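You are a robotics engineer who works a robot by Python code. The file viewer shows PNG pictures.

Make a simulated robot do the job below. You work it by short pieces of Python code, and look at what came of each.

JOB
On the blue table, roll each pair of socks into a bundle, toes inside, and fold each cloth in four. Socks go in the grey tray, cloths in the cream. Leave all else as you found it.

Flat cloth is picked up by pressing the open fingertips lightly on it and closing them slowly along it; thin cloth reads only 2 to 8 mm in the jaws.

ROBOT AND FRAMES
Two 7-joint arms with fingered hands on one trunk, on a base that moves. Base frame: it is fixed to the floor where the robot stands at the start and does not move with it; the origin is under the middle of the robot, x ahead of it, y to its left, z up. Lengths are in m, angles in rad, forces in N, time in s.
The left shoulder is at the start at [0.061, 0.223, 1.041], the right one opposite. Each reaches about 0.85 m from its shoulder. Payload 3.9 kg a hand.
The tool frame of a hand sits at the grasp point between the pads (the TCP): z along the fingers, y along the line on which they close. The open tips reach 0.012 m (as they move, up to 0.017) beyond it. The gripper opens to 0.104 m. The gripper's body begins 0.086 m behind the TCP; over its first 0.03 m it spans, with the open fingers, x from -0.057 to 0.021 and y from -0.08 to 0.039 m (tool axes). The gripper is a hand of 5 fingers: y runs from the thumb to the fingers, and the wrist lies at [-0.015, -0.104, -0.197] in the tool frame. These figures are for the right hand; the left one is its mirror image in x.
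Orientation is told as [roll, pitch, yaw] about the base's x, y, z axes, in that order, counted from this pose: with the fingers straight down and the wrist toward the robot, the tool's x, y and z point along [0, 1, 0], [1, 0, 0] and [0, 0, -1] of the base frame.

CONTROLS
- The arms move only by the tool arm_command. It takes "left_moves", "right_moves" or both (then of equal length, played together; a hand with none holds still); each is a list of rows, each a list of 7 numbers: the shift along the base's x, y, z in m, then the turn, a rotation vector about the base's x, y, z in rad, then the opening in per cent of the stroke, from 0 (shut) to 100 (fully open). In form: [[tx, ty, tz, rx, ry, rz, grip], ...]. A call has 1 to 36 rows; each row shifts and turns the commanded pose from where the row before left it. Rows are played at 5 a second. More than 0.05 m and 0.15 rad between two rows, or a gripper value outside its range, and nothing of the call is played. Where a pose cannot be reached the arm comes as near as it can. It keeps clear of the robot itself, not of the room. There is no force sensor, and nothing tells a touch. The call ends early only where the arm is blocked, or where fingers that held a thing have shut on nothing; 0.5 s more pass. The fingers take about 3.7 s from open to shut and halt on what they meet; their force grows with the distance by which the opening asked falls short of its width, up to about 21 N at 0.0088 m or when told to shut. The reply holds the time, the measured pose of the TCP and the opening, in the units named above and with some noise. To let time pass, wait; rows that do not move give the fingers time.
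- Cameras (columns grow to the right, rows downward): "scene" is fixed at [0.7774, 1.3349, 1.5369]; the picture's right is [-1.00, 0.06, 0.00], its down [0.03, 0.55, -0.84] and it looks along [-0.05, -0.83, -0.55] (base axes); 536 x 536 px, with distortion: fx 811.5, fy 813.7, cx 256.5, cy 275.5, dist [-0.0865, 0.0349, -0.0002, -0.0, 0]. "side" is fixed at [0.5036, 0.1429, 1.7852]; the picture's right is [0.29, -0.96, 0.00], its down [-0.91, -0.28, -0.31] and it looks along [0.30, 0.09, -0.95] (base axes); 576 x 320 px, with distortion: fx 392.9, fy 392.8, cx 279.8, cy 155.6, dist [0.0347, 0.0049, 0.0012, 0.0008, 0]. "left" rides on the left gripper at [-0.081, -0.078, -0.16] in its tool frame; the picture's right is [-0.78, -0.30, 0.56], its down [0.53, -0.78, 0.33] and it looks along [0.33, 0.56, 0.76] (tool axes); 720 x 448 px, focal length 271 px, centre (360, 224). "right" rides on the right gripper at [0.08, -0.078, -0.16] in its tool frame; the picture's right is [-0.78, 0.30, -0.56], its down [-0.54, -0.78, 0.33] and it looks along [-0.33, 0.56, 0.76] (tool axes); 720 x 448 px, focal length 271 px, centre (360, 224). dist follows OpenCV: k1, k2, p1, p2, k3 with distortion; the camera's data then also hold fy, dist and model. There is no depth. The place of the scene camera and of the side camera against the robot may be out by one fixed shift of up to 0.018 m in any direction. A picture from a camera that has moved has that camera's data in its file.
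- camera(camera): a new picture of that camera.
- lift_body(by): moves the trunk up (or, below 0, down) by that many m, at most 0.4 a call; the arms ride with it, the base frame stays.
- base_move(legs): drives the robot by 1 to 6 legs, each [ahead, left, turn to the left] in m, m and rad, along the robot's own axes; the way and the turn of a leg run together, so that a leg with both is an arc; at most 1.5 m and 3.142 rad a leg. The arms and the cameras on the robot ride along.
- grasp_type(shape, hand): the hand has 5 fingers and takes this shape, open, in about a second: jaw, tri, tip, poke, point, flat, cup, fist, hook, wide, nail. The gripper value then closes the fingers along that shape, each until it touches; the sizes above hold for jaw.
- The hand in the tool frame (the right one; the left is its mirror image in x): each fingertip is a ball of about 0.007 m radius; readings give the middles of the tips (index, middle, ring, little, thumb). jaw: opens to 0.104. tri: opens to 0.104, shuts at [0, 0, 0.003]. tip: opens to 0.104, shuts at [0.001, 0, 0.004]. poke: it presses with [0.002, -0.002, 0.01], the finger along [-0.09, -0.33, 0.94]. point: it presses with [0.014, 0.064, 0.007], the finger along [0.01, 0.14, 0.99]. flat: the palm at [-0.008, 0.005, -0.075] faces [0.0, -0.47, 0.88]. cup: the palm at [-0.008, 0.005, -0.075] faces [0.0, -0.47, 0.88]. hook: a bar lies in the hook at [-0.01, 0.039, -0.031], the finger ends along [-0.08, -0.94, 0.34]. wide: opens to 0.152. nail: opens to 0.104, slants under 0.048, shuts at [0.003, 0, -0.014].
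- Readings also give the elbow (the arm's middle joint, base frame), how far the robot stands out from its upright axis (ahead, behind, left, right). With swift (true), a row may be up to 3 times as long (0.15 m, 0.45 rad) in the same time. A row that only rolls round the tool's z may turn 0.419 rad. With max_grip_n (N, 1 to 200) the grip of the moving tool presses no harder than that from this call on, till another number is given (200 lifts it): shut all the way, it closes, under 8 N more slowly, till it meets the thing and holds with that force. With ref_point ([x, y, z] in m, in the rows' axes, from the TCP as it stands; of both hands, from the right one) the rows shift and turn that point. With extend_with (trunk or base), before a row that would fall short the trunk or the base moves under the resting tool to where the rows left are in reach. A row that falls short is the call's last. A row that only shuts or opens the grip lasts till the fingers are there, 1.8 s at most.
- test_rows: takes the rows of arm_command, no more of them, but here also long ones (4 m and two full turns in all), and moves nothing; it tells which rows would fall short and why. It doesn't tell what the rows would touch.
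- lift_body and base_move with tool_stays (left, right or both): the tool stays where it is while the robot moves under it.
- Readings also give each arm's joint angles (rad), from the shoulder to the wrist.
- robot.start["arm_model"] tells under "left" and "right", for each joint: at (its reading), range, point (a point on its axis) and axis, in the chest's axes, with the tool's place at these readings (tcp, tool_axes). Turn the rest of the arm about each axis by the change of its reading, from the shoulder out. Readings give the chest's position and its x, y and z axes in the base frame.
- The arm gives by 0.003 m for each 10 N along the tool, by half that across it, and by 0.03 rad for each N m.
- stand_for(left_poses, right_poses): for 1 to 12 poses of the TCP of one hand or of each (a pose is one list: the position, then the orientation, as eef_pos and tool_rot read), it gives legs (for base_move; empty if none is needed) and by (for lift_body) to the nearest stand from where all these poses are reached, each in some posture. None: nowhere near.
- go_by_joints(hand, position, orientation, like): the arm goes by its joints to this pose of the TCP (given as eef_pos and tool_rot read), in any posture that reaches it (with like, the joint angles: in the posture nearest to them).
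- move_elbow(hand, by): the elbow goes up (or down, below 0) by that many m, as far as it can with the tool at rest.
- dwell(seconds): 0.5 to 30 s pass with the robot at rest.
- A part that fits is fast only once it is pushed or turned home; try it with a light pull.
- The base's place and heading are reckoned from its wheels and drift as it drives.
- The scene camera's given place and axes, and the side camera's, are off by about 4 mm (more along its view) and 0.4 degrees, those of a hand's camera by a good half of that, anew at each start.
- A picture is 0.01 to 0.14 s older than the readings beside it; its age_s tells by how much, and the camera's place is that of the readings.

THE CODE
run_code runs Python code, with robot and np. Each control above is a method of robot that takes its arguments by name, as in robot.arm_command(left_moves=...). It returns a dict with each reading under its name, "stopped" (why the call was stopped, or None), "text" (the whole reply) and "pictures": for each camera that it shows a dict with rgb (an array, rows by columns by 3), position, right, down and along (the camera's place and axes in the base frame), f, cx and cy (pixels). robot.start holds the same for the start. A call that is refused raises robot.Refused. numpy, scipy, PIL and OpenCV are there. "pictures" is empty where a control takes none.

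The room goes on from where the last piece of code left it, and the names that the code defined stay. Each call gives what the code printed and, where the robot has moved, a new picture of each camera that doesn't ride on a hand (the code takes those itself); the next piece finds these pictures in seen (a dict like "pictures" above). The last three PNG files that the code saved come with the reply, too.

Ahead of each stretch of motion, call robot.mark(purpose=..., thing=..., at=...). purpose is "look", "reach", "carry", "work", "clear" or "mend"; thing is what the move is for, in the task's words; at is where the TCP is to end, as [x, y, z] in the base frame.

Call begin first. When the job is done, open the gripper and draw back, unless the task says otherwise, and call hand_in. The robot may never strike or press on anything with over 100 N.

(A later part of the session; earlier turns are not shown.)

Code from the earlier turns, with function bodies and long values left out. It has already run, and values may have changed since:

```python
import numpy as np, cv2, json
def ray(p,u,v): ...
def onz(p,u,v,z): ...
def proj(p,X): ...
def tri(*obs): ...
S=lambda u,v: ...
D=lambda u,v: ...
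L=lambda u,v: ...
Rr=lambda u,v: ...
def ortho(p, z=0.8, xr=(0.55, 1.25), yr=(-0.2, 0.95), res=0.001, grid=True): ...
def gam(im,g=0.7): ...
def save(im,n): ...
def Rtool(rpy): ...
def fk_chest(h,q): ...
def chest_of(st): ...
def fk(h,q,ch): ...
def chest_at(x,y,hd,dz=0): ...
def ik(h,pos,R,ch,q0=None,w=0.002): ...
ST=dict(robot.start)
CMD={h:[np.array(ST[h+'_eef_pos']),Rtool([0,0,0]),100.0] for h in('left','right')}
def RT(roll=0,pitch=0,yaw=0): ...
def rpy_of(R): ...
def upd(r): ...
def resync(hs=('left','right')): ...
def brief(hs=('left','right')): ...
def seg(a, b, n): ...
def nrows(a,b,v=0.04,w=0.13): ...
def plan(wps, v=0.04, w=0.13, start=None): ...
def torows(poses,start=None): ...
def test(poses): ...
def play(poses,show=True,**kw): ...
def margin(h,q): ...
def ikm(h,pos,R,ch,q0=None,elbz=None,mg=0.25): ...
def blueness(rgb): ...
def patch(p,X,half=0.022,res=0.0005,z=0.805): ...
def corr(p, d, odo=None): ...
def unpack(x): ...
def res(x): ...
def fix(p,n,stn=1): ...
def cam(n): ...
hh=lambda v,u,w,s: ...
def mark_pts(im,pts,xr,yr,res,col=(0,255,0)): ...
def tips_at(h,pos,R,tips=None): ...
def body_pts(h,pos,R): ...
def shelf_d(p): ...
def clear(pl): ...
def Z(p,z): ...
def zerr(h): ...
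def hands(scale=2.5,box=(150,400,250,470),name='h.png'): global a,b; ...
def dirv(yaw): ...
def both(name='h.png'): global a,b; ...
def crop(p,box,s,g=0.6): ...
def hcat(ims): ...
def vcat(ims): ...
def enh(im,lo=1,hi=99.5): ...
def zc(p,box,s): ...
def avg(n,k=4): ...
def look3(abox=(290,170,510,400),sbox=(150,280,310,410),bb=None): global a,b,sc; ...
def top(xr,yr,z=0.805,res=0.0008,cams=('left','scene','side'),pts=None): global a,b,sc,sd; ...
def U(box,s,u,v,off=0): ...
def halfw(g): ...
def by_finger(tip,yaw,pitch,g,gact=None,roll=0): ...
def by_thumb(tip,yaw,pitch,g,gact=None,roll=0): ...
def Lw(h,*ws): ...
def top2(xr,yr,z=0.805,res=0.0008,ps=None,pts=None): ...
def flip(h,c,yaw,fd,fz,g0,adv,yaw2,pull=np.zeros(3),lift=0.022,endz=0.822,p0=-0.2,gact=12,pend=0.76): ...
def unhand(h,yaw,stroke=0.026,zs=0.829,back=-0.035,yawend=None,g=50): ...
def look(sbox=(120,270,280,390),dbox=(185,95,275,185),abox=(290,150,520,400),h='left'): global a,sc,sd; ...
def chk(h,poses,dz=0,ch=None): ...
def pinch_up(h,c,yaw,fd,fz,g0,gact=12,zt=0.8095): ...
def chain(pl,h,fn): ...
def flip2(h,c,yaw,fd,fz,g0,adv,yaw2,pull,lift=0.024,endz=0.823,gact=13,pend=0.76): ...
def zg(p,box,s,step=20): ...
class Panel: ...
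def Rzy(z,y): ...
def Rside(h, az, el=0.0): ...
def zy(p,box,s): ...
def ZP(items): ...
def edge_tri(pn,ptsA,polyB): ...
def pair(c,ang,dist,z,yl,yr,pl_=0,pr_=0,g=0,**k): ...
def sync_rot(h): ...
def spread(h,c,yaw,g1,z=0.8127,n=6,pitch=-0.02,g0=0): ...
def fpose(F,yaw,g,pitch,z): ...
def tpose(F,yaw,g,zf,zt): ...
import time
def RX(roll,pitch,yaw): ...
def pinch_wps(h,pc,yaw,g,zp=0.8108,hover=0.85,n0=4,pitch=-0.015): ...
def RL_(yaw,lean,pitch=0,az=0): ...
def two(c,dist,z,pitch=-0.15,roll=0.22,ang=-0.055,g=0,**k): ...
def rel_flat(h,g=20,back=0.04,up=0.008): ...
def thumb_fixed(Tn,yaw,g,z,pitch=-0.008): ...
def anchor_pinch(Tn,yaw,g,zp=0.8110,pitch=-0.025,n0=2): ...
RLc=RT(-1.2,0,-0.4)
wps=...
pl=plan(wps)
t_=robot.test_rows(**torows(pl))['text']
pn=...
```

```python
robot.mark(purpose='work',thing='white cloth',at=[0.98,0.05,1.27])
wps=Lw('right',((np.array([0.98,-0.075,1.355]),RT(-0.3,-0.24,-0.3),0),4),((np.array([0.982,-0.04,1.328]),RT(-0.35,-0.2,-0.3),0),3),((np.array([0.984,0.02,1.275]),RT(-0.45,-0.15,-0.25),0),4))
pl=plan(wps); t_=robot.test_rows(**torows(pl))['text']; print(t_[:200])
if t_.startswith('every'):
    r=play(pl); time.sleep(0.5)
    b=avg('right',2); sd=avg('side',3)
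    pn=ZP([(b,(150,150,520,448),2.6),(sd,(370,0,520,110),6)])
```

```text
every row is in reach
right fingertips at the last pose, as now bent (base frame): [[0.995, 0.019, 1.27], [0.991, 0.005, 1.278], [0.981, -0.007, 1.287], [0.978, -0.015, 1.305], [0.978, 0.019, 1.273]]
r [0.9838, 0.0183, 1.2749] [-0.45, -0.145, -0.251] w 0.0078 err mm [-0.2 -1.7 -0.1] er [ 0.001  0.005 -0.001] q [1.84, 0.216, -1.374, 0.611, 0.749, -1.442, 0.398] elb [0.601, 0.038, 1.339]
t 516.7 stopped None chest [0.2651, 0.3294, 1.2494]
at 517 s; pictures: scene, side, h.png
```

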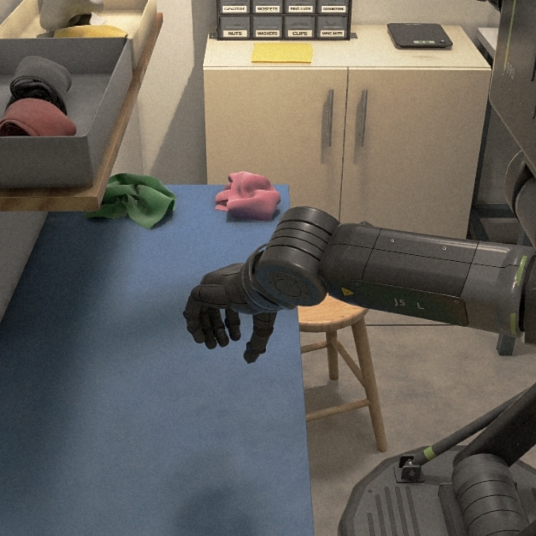

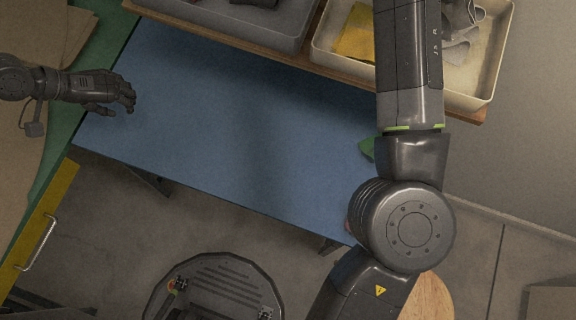

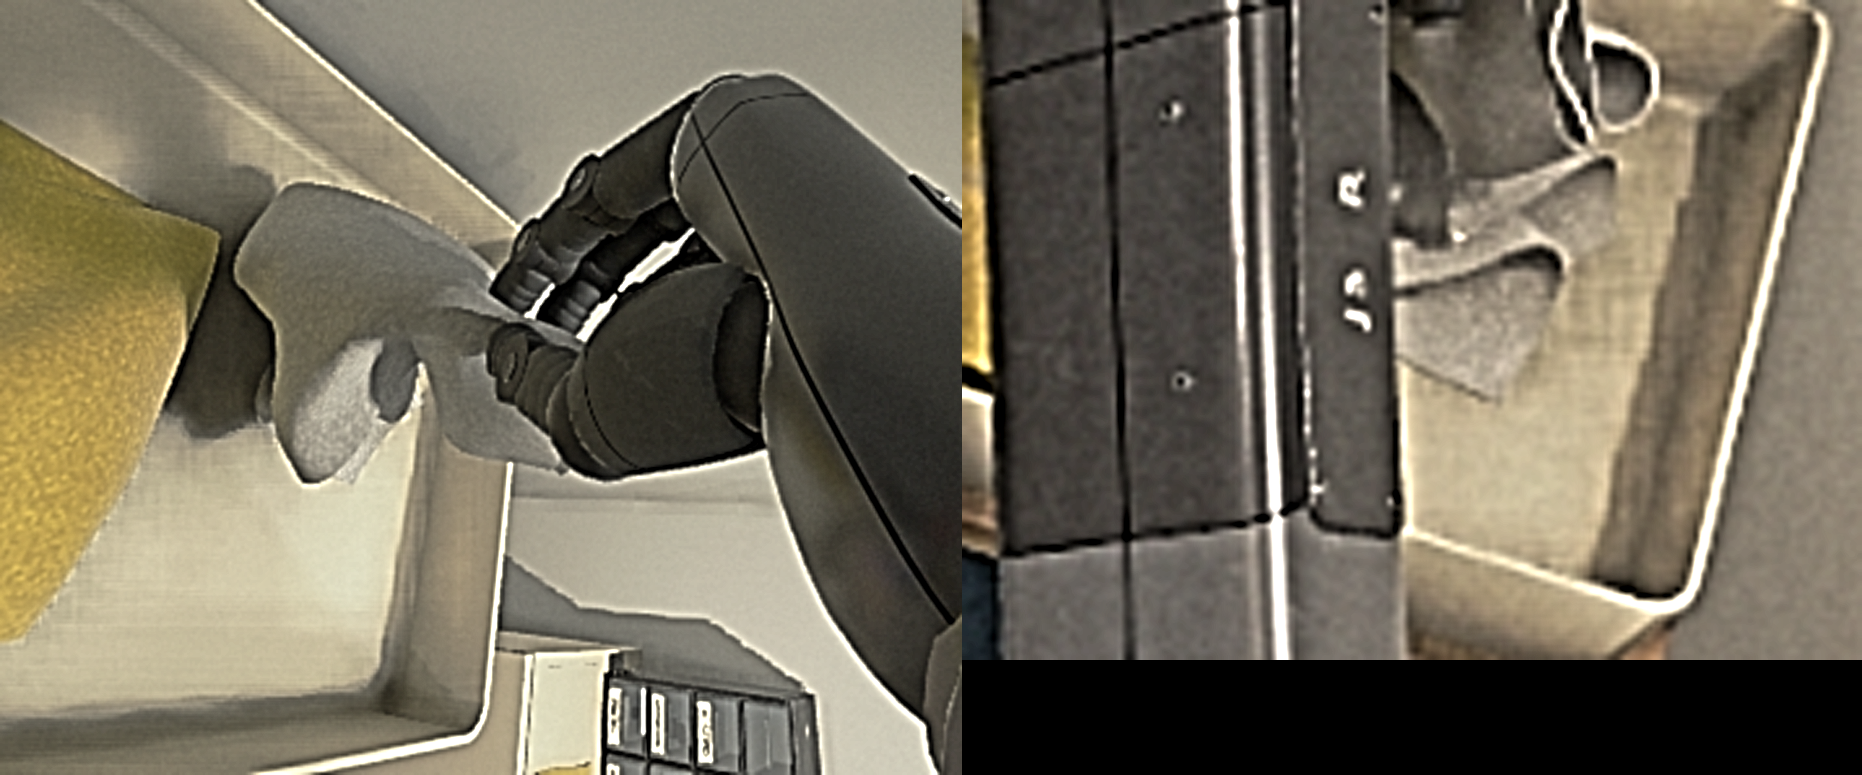

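```python
print(brief())
```

```text
l [0.75, 0.5994, 0.9606] [0.007, -0.101, -0.997] w 0.0232 err mm [ 0.  -0.6  0.6] er [ 0.003 -0.006  0.004] q [0.958, 1.264, -1.147, 1.798, 1.772, -0.792, -0.637] elb [0.427, 0.851, 1.189]
r [0.9838, 0.0183, 1.2749] [-0.45, -0.145, -0.251] w 0.0078 err mm [-0.2 -1.7 -0.1] er [ 0.001  0.005 -0.001] q [1.84, 0.216, -1.374, 0.611, 0.749, -1.442, 0.398] elb [0.601, 0.038, 1.339]
t 516.7 stopped None chest [0.2651, 0.3294, 1.2494]
None
at 517 s; pictures: none, as the robot has not moved
```

```python
sc=avg('scene'); sd=avg('side'); a=cam('left'); b=cam('right')
save(hcat([cv2.resize(sc['rgb'],None,fx=1.6,fy=1.6,interpolation=cv2.INTER_CUBIC),cv2.resize(sd['rgb'],None,fx=1.8,fy=1.8,interpolation=cv2.INTER_CUBIC)]),'f.png')
save(gam(np.vstack([a['rgb'],b['rgb']])),'h.png')
brief()
```

```text
l [0.75, 0.5994, 0.9606] [0.007, -0.101, -0.997] w 0.0232 err mm [ 0.  -0.6  0.6] er [ 0.003 -0.006  0.004] q [0.958, 1.264, -1.147, 1.798, 1.772, -0.792, -0.637] elb [0.427, 0.851, 1.189]
r [0.9838, 0.0183, 1.2749] [-0.45, -0.145, -0.251] w 0.0078 err mm [-0.2 -1.7 -0.1] er [ 0.001  0.005 -0.001] q [1.84, 0.216, -1.374, 0.611, 0.749, -1.442, 0.398] elb [0.601, 0.038, 1.339]
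t 516.7 stopped None chest [0.2651, 0.3294, 1.2494]
at 517 s; pictures: f.png, h.png
```

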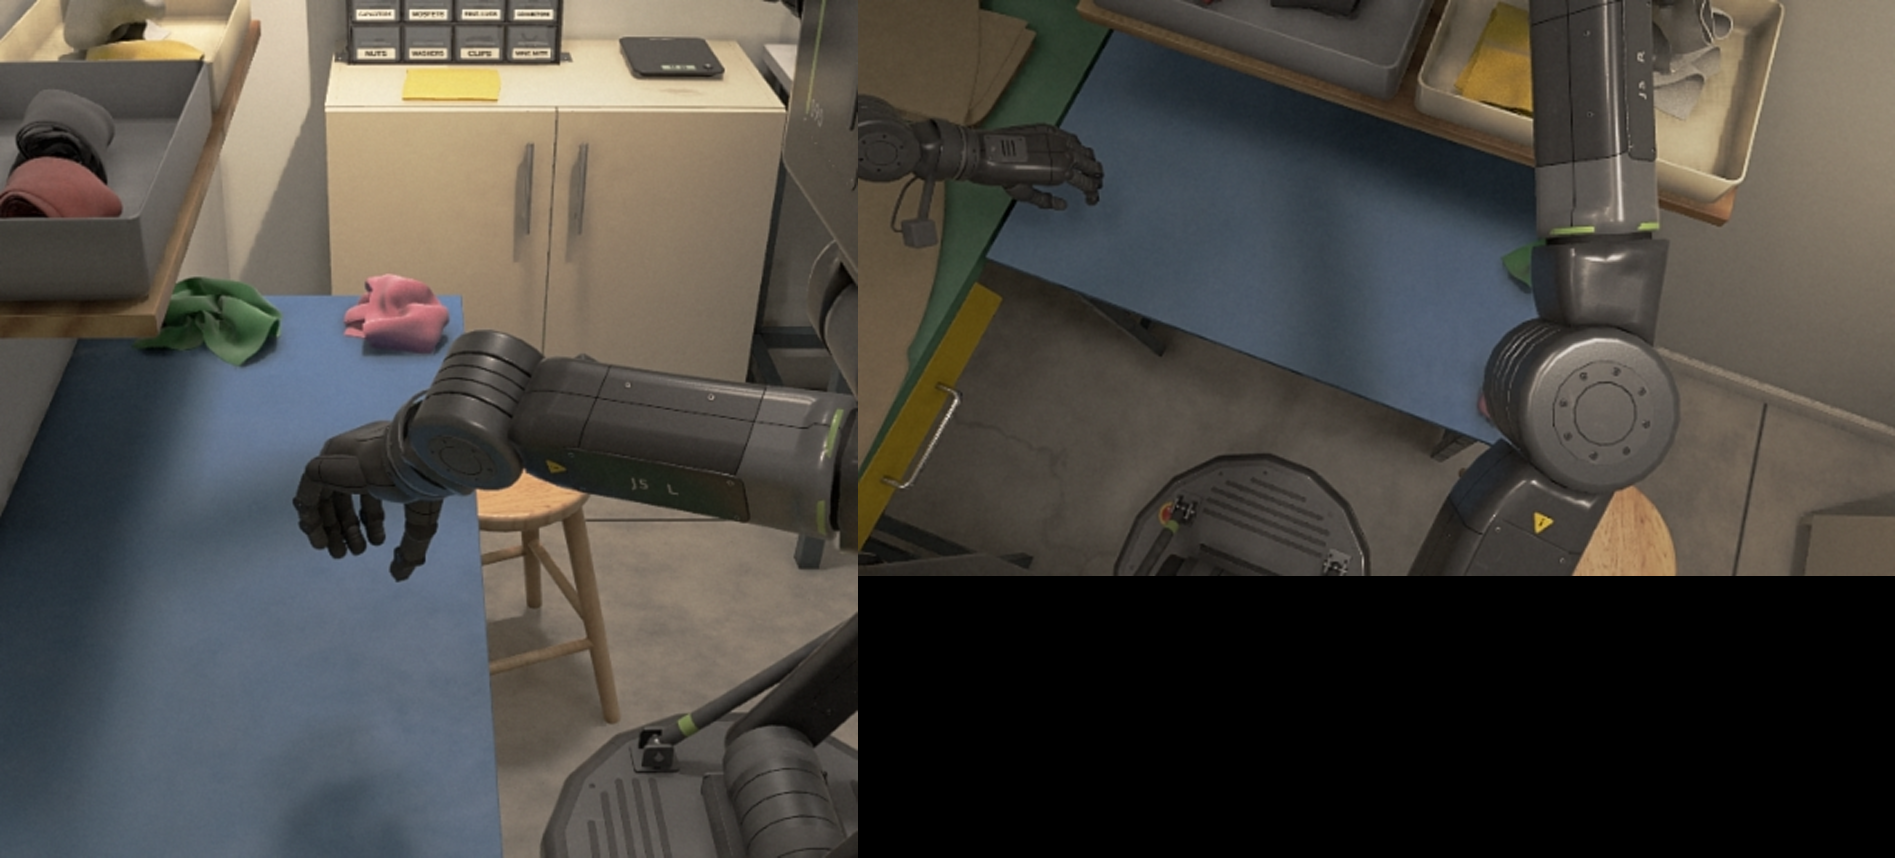

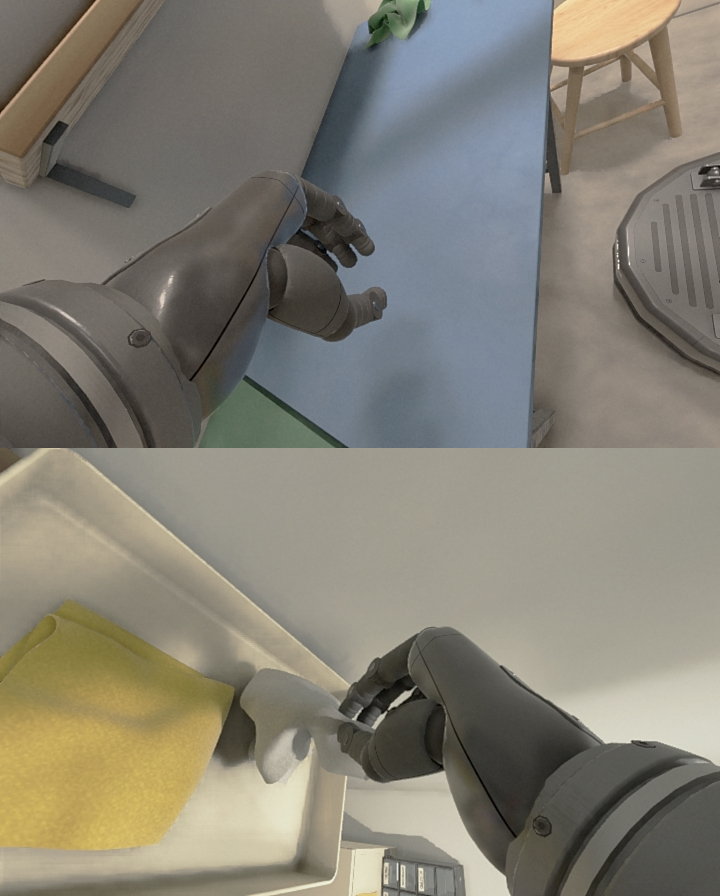

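```python
print(CMD)
wps=[{'right':((0.965,0.02,1.41),RT(-0.15,-0.35,-0.1),0),'left':(None,None,None),'n':4},
     {'right':((0.80,0.12,1.425),RT(-0.05,-0.35,0.45),0),'n':5},
     {'right':((0.755,0.26,1.30),RT(0,-0.25,1.2),0),'left':((0.76,0.52,0.975),RT(-0.6,-0.05,-0.7),22),'n':6},
     {'right':((0.745,0.33,1.16),RT(0,-0.1,1.72),0),'left':((0.76,0.41,0.98),RT(-1.2,0,-0.4),22),'n':6}]
pl=plan(wps); clear(pl); print(robot.test_rows(**torows(pl))['text'])
for yaw in (0,0.4,0.8):
    chk('right',[((0.645,0.25,0.81),RT(0,p_,yaw)) for p_ in (-0.8,-1.1,-1.35)])
print(ST.keys())
print(ST['right_fingertips'])
```

```text
{'left': [array([0.75, 0.6 , 0.96]), array([[ 0.8415,  0.5376,  0.0539],
       [ 0.5403, -0.8373, -0.084 ],
       [ 0.    ,  0.0998, -0.995 ]]), 22.0], 'right': [array([0.984, 0.02 , 1.275]), array([[ 0.2858,  0.958 ,  0.0228],
       [ 0.8564, -0.2446, -0.4547],
       [-0.4301,  0.1494, -0.8903]]), 0.0]}
left rows 21 shelf clearance 0.088 at 14 body over table 0.149
right rows 21 shelf clearance 0.078 at 20 body over table 0.383
every row is in reach
left fingertips at the last pose, as now bent (base frame): [[0.776, 0.397, 0.984], [0.778, 0.403, 0.968], [0.781, 0.411, 0.954], [0.791, 0.426, 0.945], [0.742, 0.415, 0.979]]
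right fingertips at the last pose, as now bent (base frame): [[0.736, 0.338, 1.157], [0.753, 0.341, 1.157], [0.77, 0.339, 1.16], [0.785, 0.342, 1.173], [0.744, 0.323, 1.159]]
  r [0.645 0.25  0.81 ] [ 0.  -0.8  0. ] e 0.0 [ 0.71  0.45 -2.04  1.8  -0.88 -1.7   2.02] mg 0.31 elb [ 0.48 -0.03  1.01] sh 0.34
  r [0.645 0.25  0.81 ] [ 0.  -1.1  0. ] e 0.0 [ 0.55  0.39 -1.97  1.54 -1.23 -1.76  2.11] mg 0.25 elb [ 0.44 -0.01  0.98] sh 0.38
  r [0.645 0.25  0.81 ] [ 0.   -1.35  0.  ] e 0.0 [ 0.38  0.33 -1.78  1.26 -1.57 -1.76  2.22] mg 0.25 elb [0.4  0.01 0.95] sh 0.43
  r [0.645 0.25  0.81 ] [ 0.  -0.8  0.4] e 0.0 [ 0.28  0.73 -1.41  1.84 -1.34 -0.84  1.97] mg 0.67 elb [ 0.36 -0.1   1.  ] sh 0.43
  r [0.645 0.25  0.81 ] [ 0.  -1.1  0.4] e 0.0 [ 0.3   0.64 -1.53  1.59 -1.76 -1.12  2.35] mg 0.65 elb [ 0.37 -0.08  0.99] sh 0.45
  r [0.645 0.25  0.81 ] [ 0.   -1.35  0.4 ] e 0.0 [ 0.31  0.52 -1.58  1.3  -1.96 -1.4   2.55] mg 0.45 elb [ 0.38 -0.04  0.97] sh 0.45
  r [0.645 0.25  0.81 ] [ 0.  -0.8  0.8] e 0.0 [ 0.09  0.76 -0.97  1.75  0.64  0.26 -0.11] mg 0.76 elb [ 0.31 -0.11  1.  ] sh 0.38
  r [0.645 0.25  0.81 ] [ 0.  -1.1  0.8] e 0.0 [ 0.12  0.68 -1.06  1.49  0.51  0.75 -0.  ] mg 1.02 elb [ 0.32 -0.09  0.99] sh 0.42
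  r [0.645 0.25  0.81 ] [ 0.   -1.35  0.8 ] e 0.0 [ 0.15  0.54 -1.09  1.2   0.44  1.15  0.06] mg 0.86 elb [ 0.34 -0.05  0.96] sh 0.45
dict_keys(['stopped', 'text', 'time', 'left_eef_pos', 'left_tool_rot', 'left_width', 'left_shape', 'left_fingertips', 'left_joint angles', 'left_elbow', 'right_eef_pos', 'right_tool_rot', 'right_width', 'right_shape', 'right_fingertips', 'right_joint angles', 'right_elbow', 'trunk travel left (down, up)', 'robot x, y, heading', 'stands out', 'chest position', 'chest axes', 'pictures', 'arm_model', "left joints allow a turn about the tool's z of", "right joints allow a turn about the tool's z of", 'taken', 'stopped in row 6 (left hand)', 'stopped in row 26 (right hand)', 'stopped in row 5 (right hand)'])
[[0.0058, 0.0099, 0.0048], [-0.0102, 0.0102, 0.0043], [-0.0282, 0.0055, 0.0011], [-0.0423, 0.0081, -0.0118], [0.0007, -0.0057, 0.0014]]
at 517 s; pictures: scene, side
```

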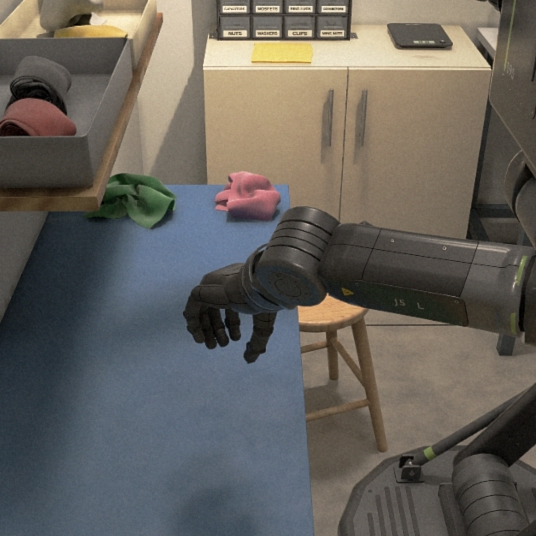

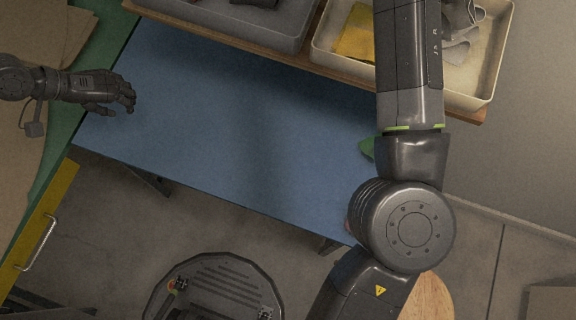

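```python
robot.mark(purpose='mend',thing='white cloth',at=[0.745,0.33,1.16])
play(pl); time.sleep(2.5)
sc=avg('scene'); sd=avg('side'); both()
```

```text
l [0.7603, 0.4105, 0.9806] [-1.201, 0.002, -0.394] w 0.0232 err mm [0.3 0.5 0.6] er [-0.     0.002  0.006] q [0.764, 0.887, -1.061, 1.557, 2.386, -0.654, -0.11] elb [0.484, 0.784, 1.097]
r [0.7444, 0.3289, 1.1605] [0.003, -0.094, 1.721] w 0.0078 err mm [-0.6 -1.1  0.5] er [-0.006  0.002  0.001] q [1.401, 0.311, -0.97, 1.417, 1.792, -1.51, -0.667] elb [0.602, 0.004, 1.207]
t 522.0 stopped None chest [0.2651, 0.3295, 1.2502]
at 524 s; pictures: scene, side, h.png
```

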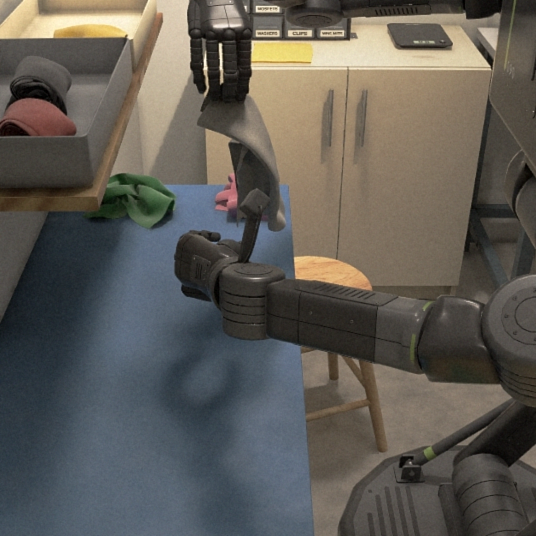

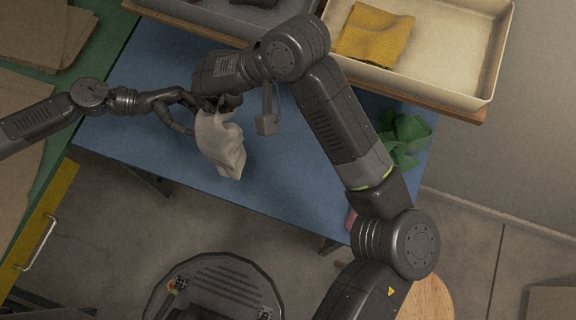

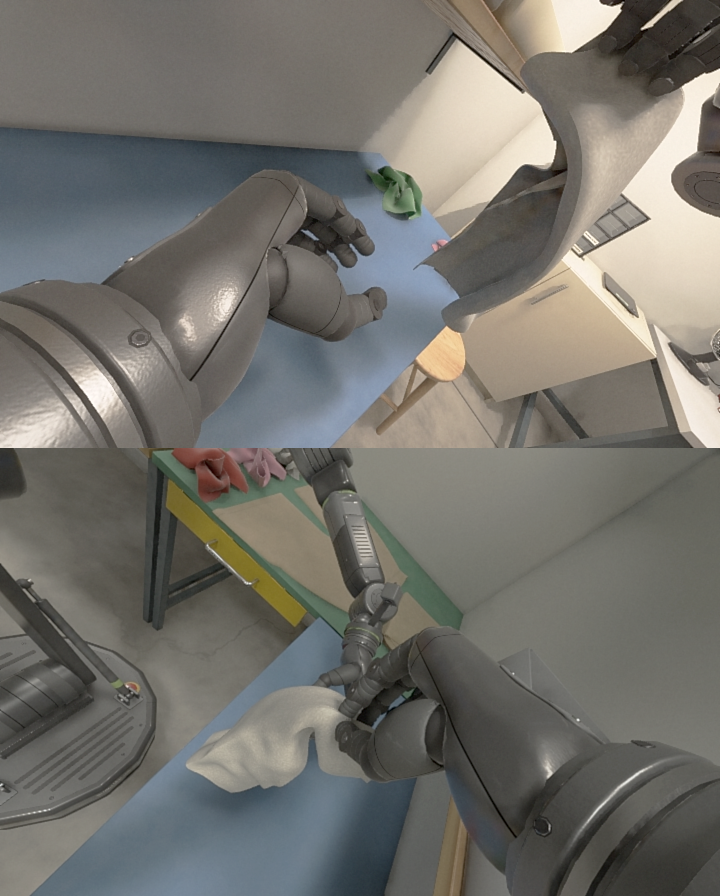

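```python
a=avg('left',6); sc=avg('scene',6)
pn=ZP([(a,(400,140,580,350),5),(sc,(195,110,305,245),7)])
```

```text
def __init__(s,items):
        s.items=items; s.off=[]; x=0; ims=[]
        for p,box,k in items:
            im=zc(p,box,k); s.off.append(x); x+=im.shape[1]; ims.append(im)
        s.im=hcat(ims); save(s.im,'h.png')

at 524 s; pictures: h.png
```

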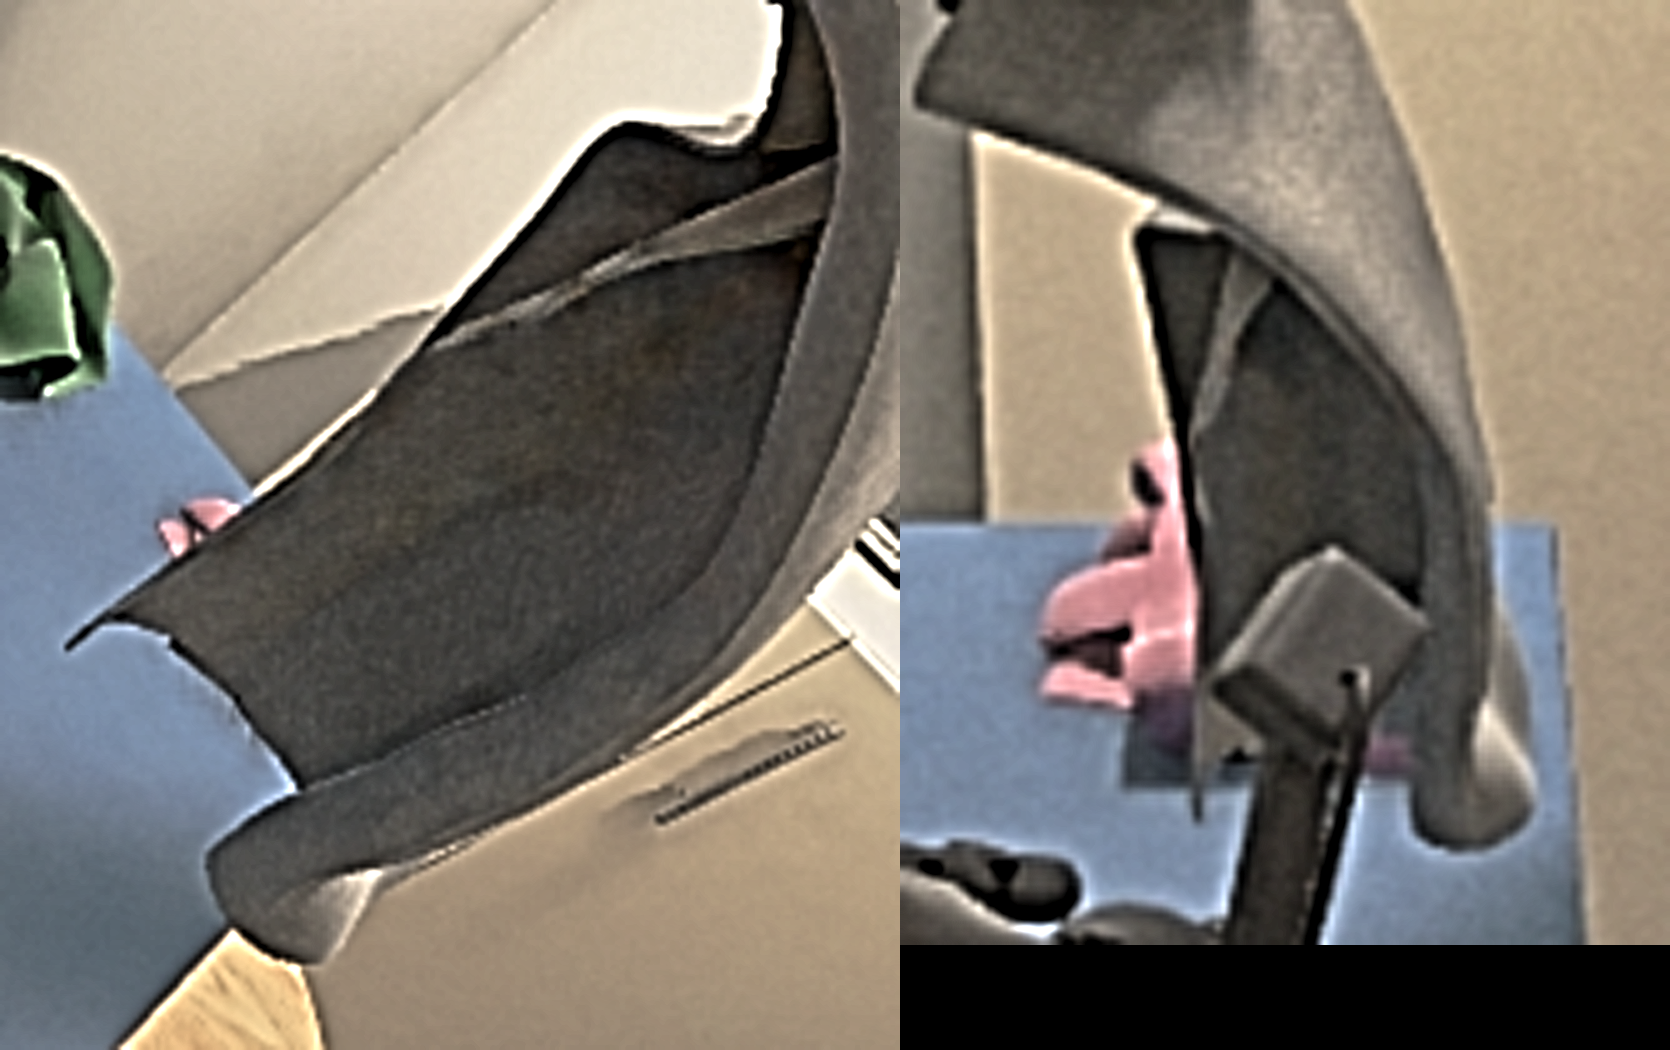

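```python
print(pn.tri((68,650),(1197,820)))
print(pn.tri((110,612),(1207,790)))
print(pn.tri((625,125),(1140,232)))
edge_tri(pn,[(170,570),(250,505),(330,440),(430,345),(520,230)],[(1197,820),(1198,600),(1185,450),(1165,330),(1140,232)])
edge_tri(pn,[(170,640),(240,700)],[(1207,790),(1235,755),(1270,755),(1380,740),(1420,740)])
print(a['position'])
pn=ZP([(a,(405,220,485,300),11),(sc,(222,185,272,240),16)])
```

```text
(array([0.7438, 0.3266, 0.9579]), [0.0001, 0.0001])
(array([0.7432, 0.313 , 0.9597]), [0.0027, 0.0027])
(array([0.7525, 0.3241, 1.0871]), [0.0007, 0.0007])
(170, 570) [1198.  701.] (array([0.7435, 0.3221, 0.9836]), [0.0004, 0.0004])
(250, 505) [1198.  609.] (array([0.7433, 0.3331, 1.0098]), [0.0001, 0.0001])
(330, 440) [1191.  519.] (array([0.744 , 0.3162, 1.0212]), [0.0, 0.0])
(430, 345) [1178.  405.] (array([0.7461, 0.307 , 1.0418]), [0.0, 0.0])
(520, 230) [1168.  345.] (array([0.7487, 0.3428, 1.0717]), [0.0, 0.0])
(170, 640) [1224.  768.] (array([0.7331, 0.174 , 0.8843]), [0.0, 0.0])
(240, 700) [1339.  746.] (array([0.7055, 0.1561, 0.8795]), [0.0002, 0.0002])
[0.7346 0.5503 1.1134]
at 524 s; pictures: h.png
```

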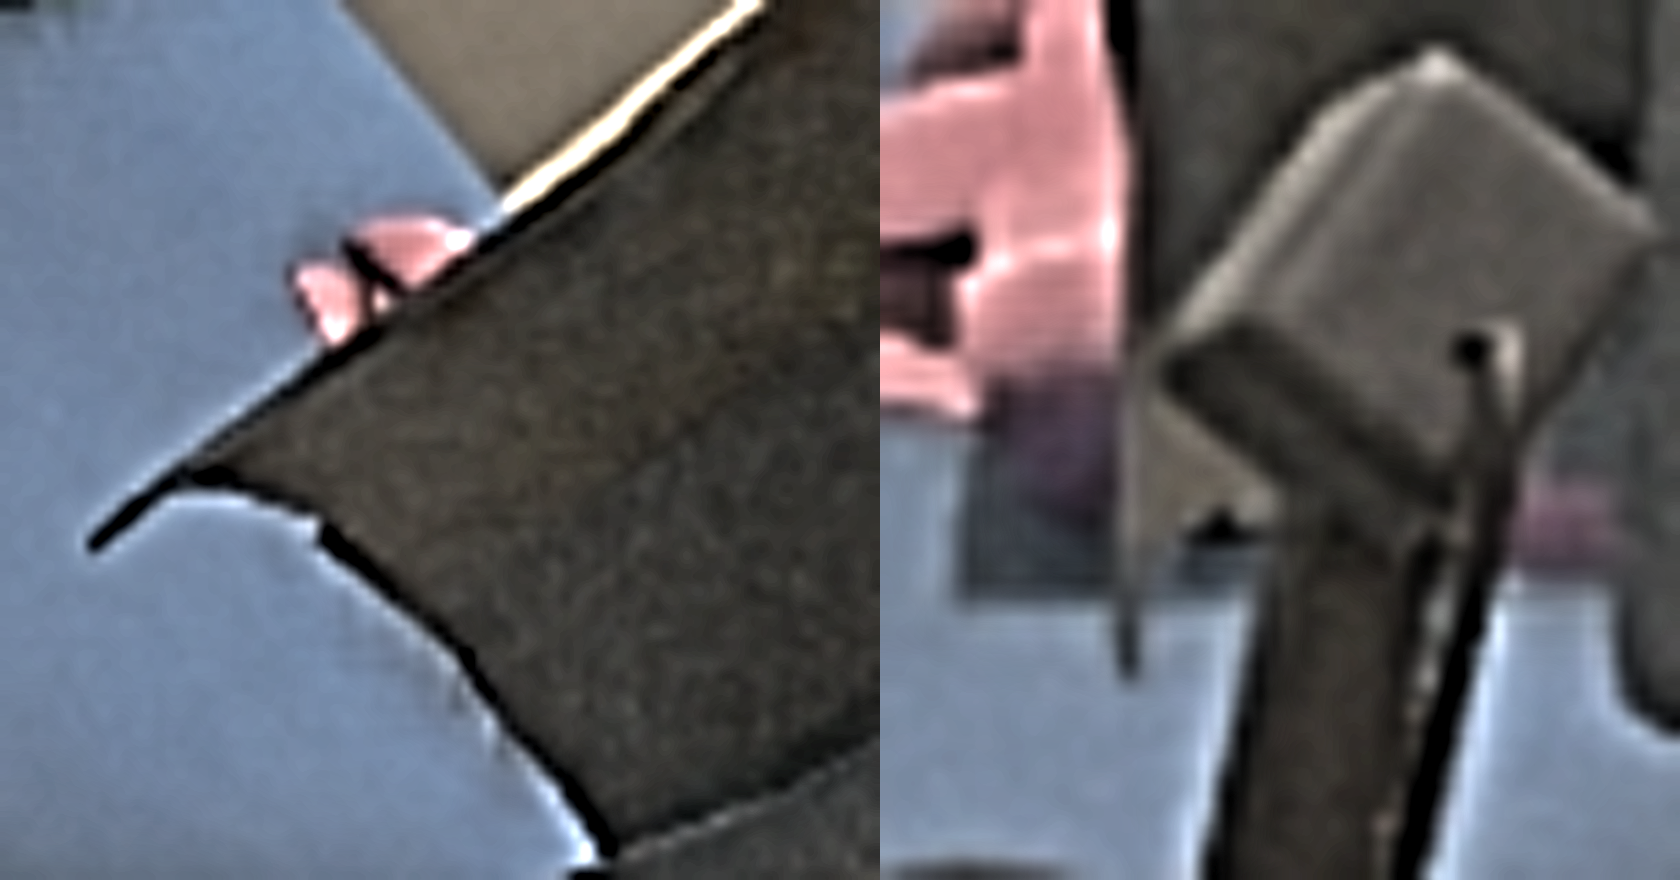

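```python
robot.mark(purpose='reach',thing='white cloth',at=[0.744,0.315,0.97])
pl=plan(Lw('left',(((0.746,0.365,0.988),RT(-1.15,0,-0.05),22),4)))
print(robot.test_rows(**torows(pl))['text']); a0=a
play(pl); a=avg('left',5); sc=avg('scene',5)
save(gam(a['rgb']),'f.png')
pn=ZP([(a0,(405,220,485,300),8),(a,(350,170,520,330),6)])
```

```text
every row is in reach
left fingertips at the last pose, as now bent (base frame): [[0.765, 0.358, 0.992], [0.765, 0.365, 0.976], [0.766, 0.375, 0.962], [0.77, 0.392, 0.955], [0.727, 0.363, 0.987]]
l [0.7464, 0.3653, 0.989] [-1.147, -0.002, -0.045] w 0.0232 err mm [0.4 0.3 1. ] er [ 0.003 -0.002  0.005] q [1.365, 0.941, -1.97, 1.95, 2.288, 0.262, 0.323] elb [0.527, 0.793, 1.2]
t 525.2 stopped None chest [0.265, 0.329, 1.2509]
at 526 s; pictures: scene, side, f.png, h.png
```

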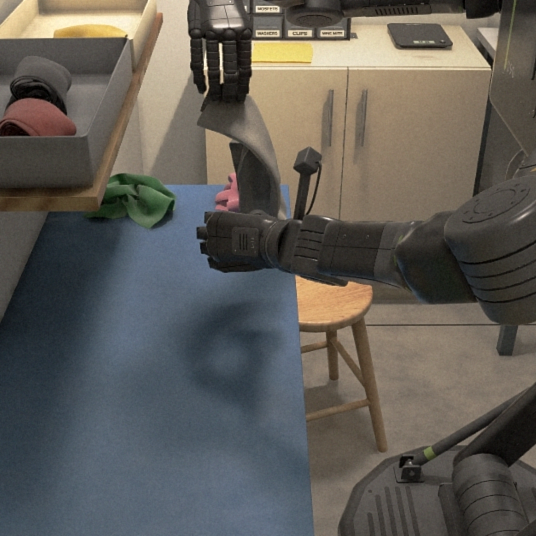

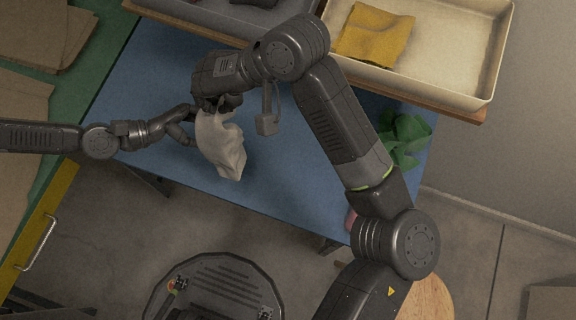

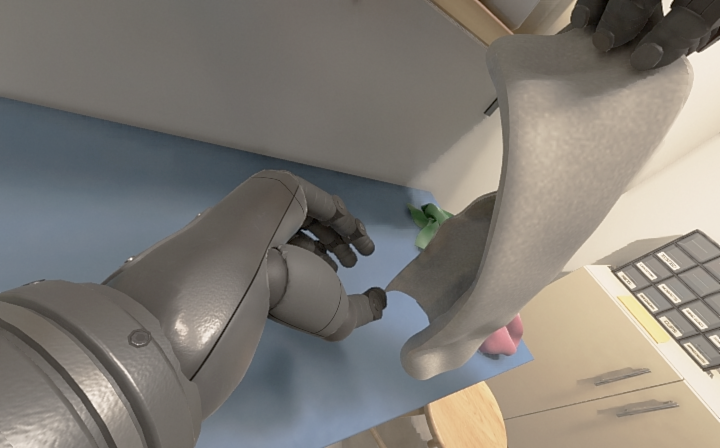

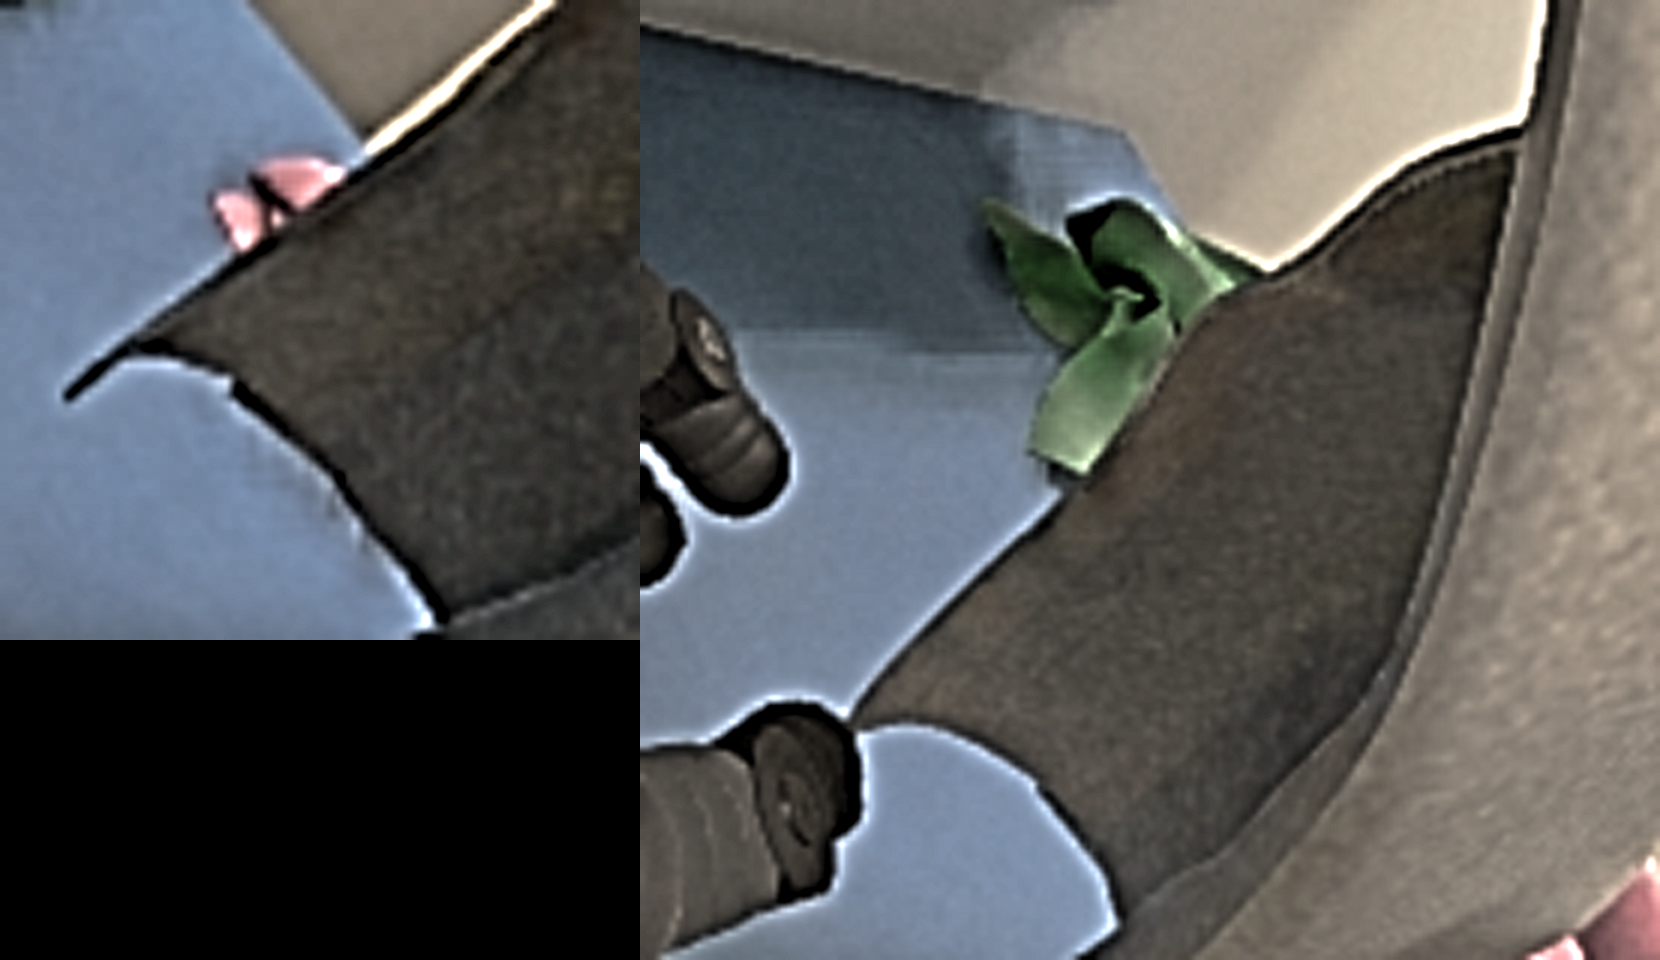

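```python
print('notch',pn.tri((235,385),(1035,785)))
print('tip',pn.tri((68,398),(825,745)))
def onplane(pn,uv,axis,val):
    p_,u,v=pn.pt(*uv) if len(pn.pt(*uv))==3 else (None,None,None)
    return p_,u,v
```

```text
notch (array([0.7326, 0.29  , 0.9543]), [0.001, 0.001])
tip (array([0.7427, 0.3298, 0.9585]), [0.0017, 0.0017])
at 526 s; pictures: none, as the robot has not moved
```

```python
def onpl(pn,uv,n,p0):
    o,r=ray(*pn.pt(*uv)); n=np.array(n,float); t=(np.array(p0)-o)@n/(r@n); return (o+t*r).round(4)
for uv in [(850,718),(900,660),(970,590),(1060,500),(1130,420),(1200,310),(870,732),(915,725),(970,740),(1035,785)]:
    print(uv,onpl(pn,uv,(1,0,0),(0.7435,0,0)))
print(tips_at('left',CMD['left'][0],CMD['left'][1]).round(3))
```

```text
(850, 718) [0.7435 0.3274 0.9611]
(900, 660) [0.7435 0.3307 0.9781]
(970, 590) [0.7435 0.3323 0.9962]
(1060, 500) [0.7435 0.3341 1.0166]
(1130, 420) [0.7435 0.3372 1.0326]
(1200, 310) [0.7435 0.3449 1.0513]
(870, 732) [0.7435 0.3193 0.9551]
(915, 725) [0.7435 0.3104 0.9553]
(970, 740) [0.7435 0.2913 0.946 ]
(1035, 785) [0.7435 0.2525 0.9192]
[[0.764 0.358 0.992]
 [0.765 0.365 0.976]
 [0.766 0.375 0.963]
 [0.77  0.392 0.955]
 [0.727 0.363 0.987]]
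at 526 s; pictures: none, as the robot has not moved
```

```python
robot.mark(purpose='reach',thing='white cloth',at=[0.742,0.32,0.97])
R=RT(-1.15,0,-0.1)
play(plan(Lw('left',(((0.7425,0.320,0.970),R,22),3),(((0.7425,0.320,0.970),R,0),6),(((0.7425,0.320,0.970),R,0),1))))
a=avg('left',5); b=cam('right')
save(gam(np.vstack([a['rgb'],b['rgb']])),'f.png')
pn=ZP([(a,(310,190,480,350),6)])
```

```text
l [0.7431, 0.3198, 0.9706] [-1.148, 0.002, -0.098] w 0.0046 err mm [ 0.6 -0.2  0.6] er [0.002 0.002 0.002] q [1.33, 0.801, -1.972, 1.881, 2.3, 0.293, 0.312] elb [0.556, 0.76, 1.185]
t 529.6 stopped None chest [0.2651, 0.3291, 1.2509]
at 530 s; pictures: scene, side, f.png, h.png
```

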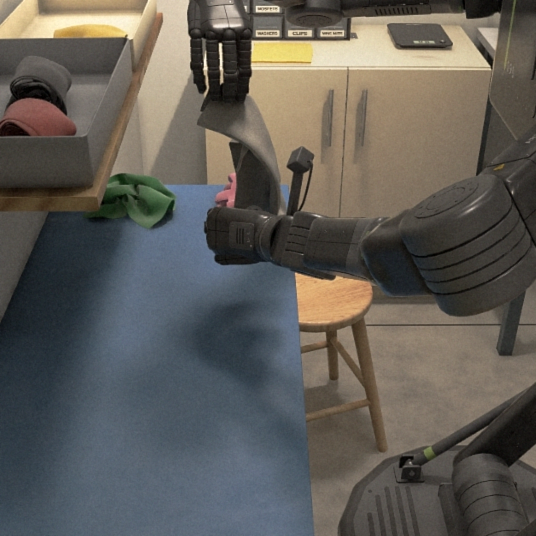

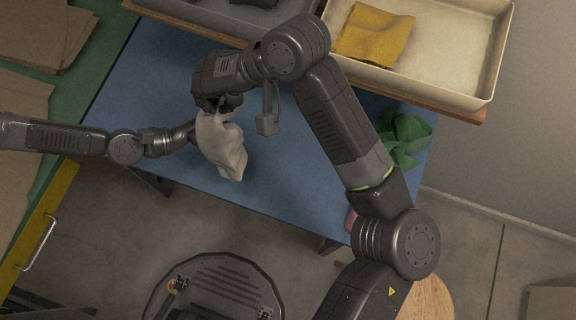

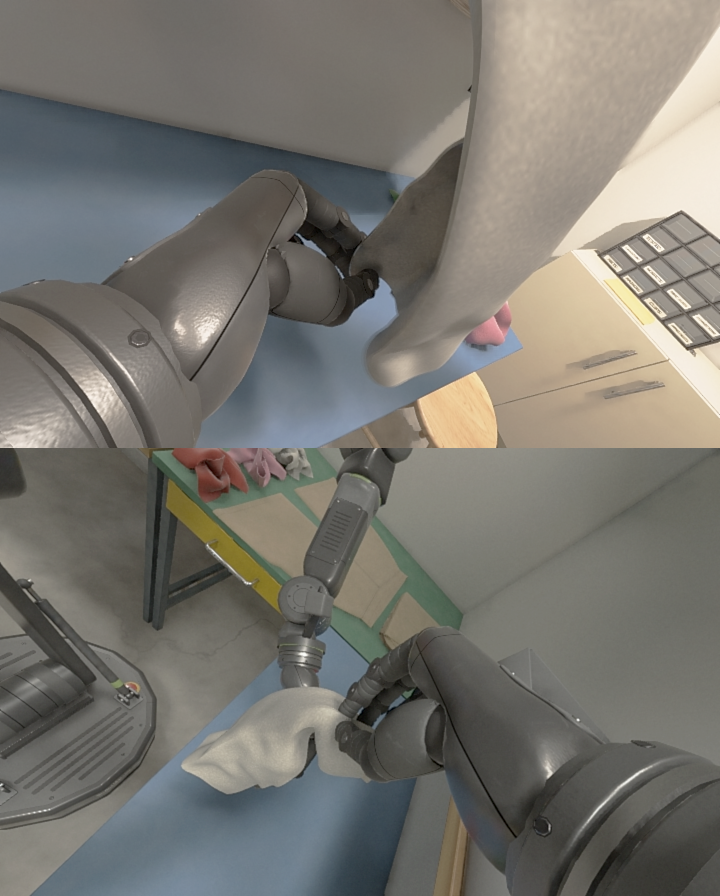

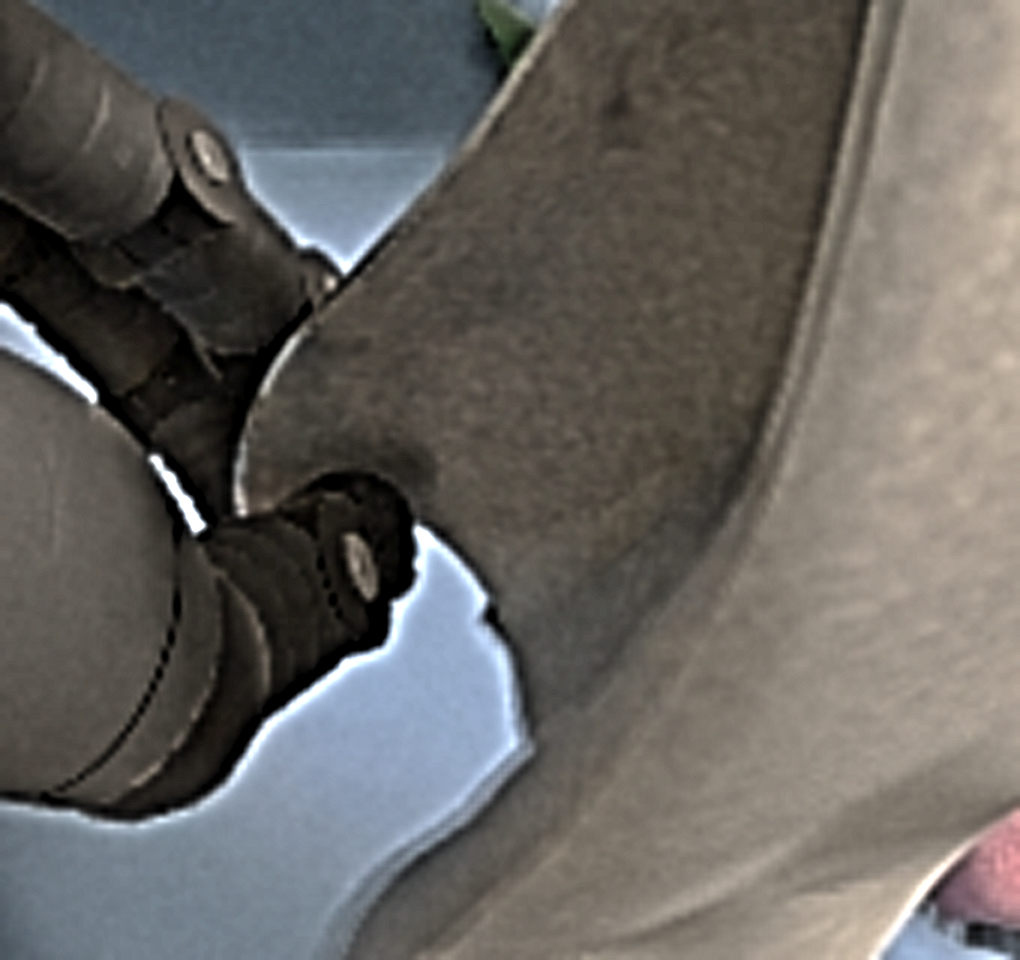

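```python
robot.mark(purpose='work',thing='white cloth',at=[0.74,0.43,1.17])
wps=[{'left':((0.74,0.38,1.05),RT(-0.7,-0.05,-0.05),0),'right':((0.745,0.26,1.11),RT(0.3,-0.05,1.0),0),'n':5},
     {'left':((0.74,0.42,1.14),RT(-0.3,-0.1,0),0),'right':((0.745,0.27,1.05),RT(0.7,0,0.5),28),'n':6},
     {'left':((0.74,0.43,1.17),RT(-0.1,-0.1,0),0),'right':((0.745,0.21,1.01),RT(0.95,0,0.2),28),'n':4}]
pl=plan(wps); clear(pl); print(robot.test_rows(**torows(pl))['text'])
play(pl); time.sleep(2.5)
sc=avg('scene'); sd=avg('side'); both()
```

```text
left rows 16 shelf clearance 0.087 at 7 body over table 0.160
right rows 16 shelf clearance 0.048 at 9 body over table 0.194
left hand would fall short: row 5, 6, 7, 8, 9, 10, 11, 12, 13, 14, 15, 16 (row 5: joint 3, 5 at its end (1 is at the shoulder); short by 0.006 m and 0.035 rad; another posture of the arm reaches the last pose; with extend_with the robot looks for a place from which the rows are in reach)
left fingertips at the last pose, as now bent (base frame): [[0.749, 0.424, 1.167], [0.748, 0.441, 1.167], [0.745, 0.458, 1.168], [0.745, 0.474, 1.178], [0.734, 0.43, 1.168]]
right fingertips at the last pose, as now bent (base frame): [[0.752, 0.217, 1.013], [0.755, 0.207, 1.0], [0.753, 0.195, 0.988], [0.759, 0.176, 0.982], [0.738, 0.209, 1.011]]
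l [0.7414, 0.3661, 1.0315] [-0.806, -0.038, -0.058] w 0.0038 err mm [   1.4  -63.9 -138.5] er [-0.703  0.08  -0.104] q [2.068, 0.672, -2.559, 2.131, 2.864, 0.44, 0.044] elb [0.562, 0.733, 1.36]
r [0.7434, 0.2694, 1.119] [0.253, -0.072, 1.121] w 0.0078 err mm [ -1.6  59.4 109. ] er [-0.525 -0.498  0.857] q [1.283, 0.565, -0.99, 1.642, 1.686, -1.325, -0.105] elb [0.561, -0.071, 1.179]
t 532.2 stopped None chest [0.2649, 0.3284, 1.2498]
at 533 s; pictures: scene, side, h.png
```

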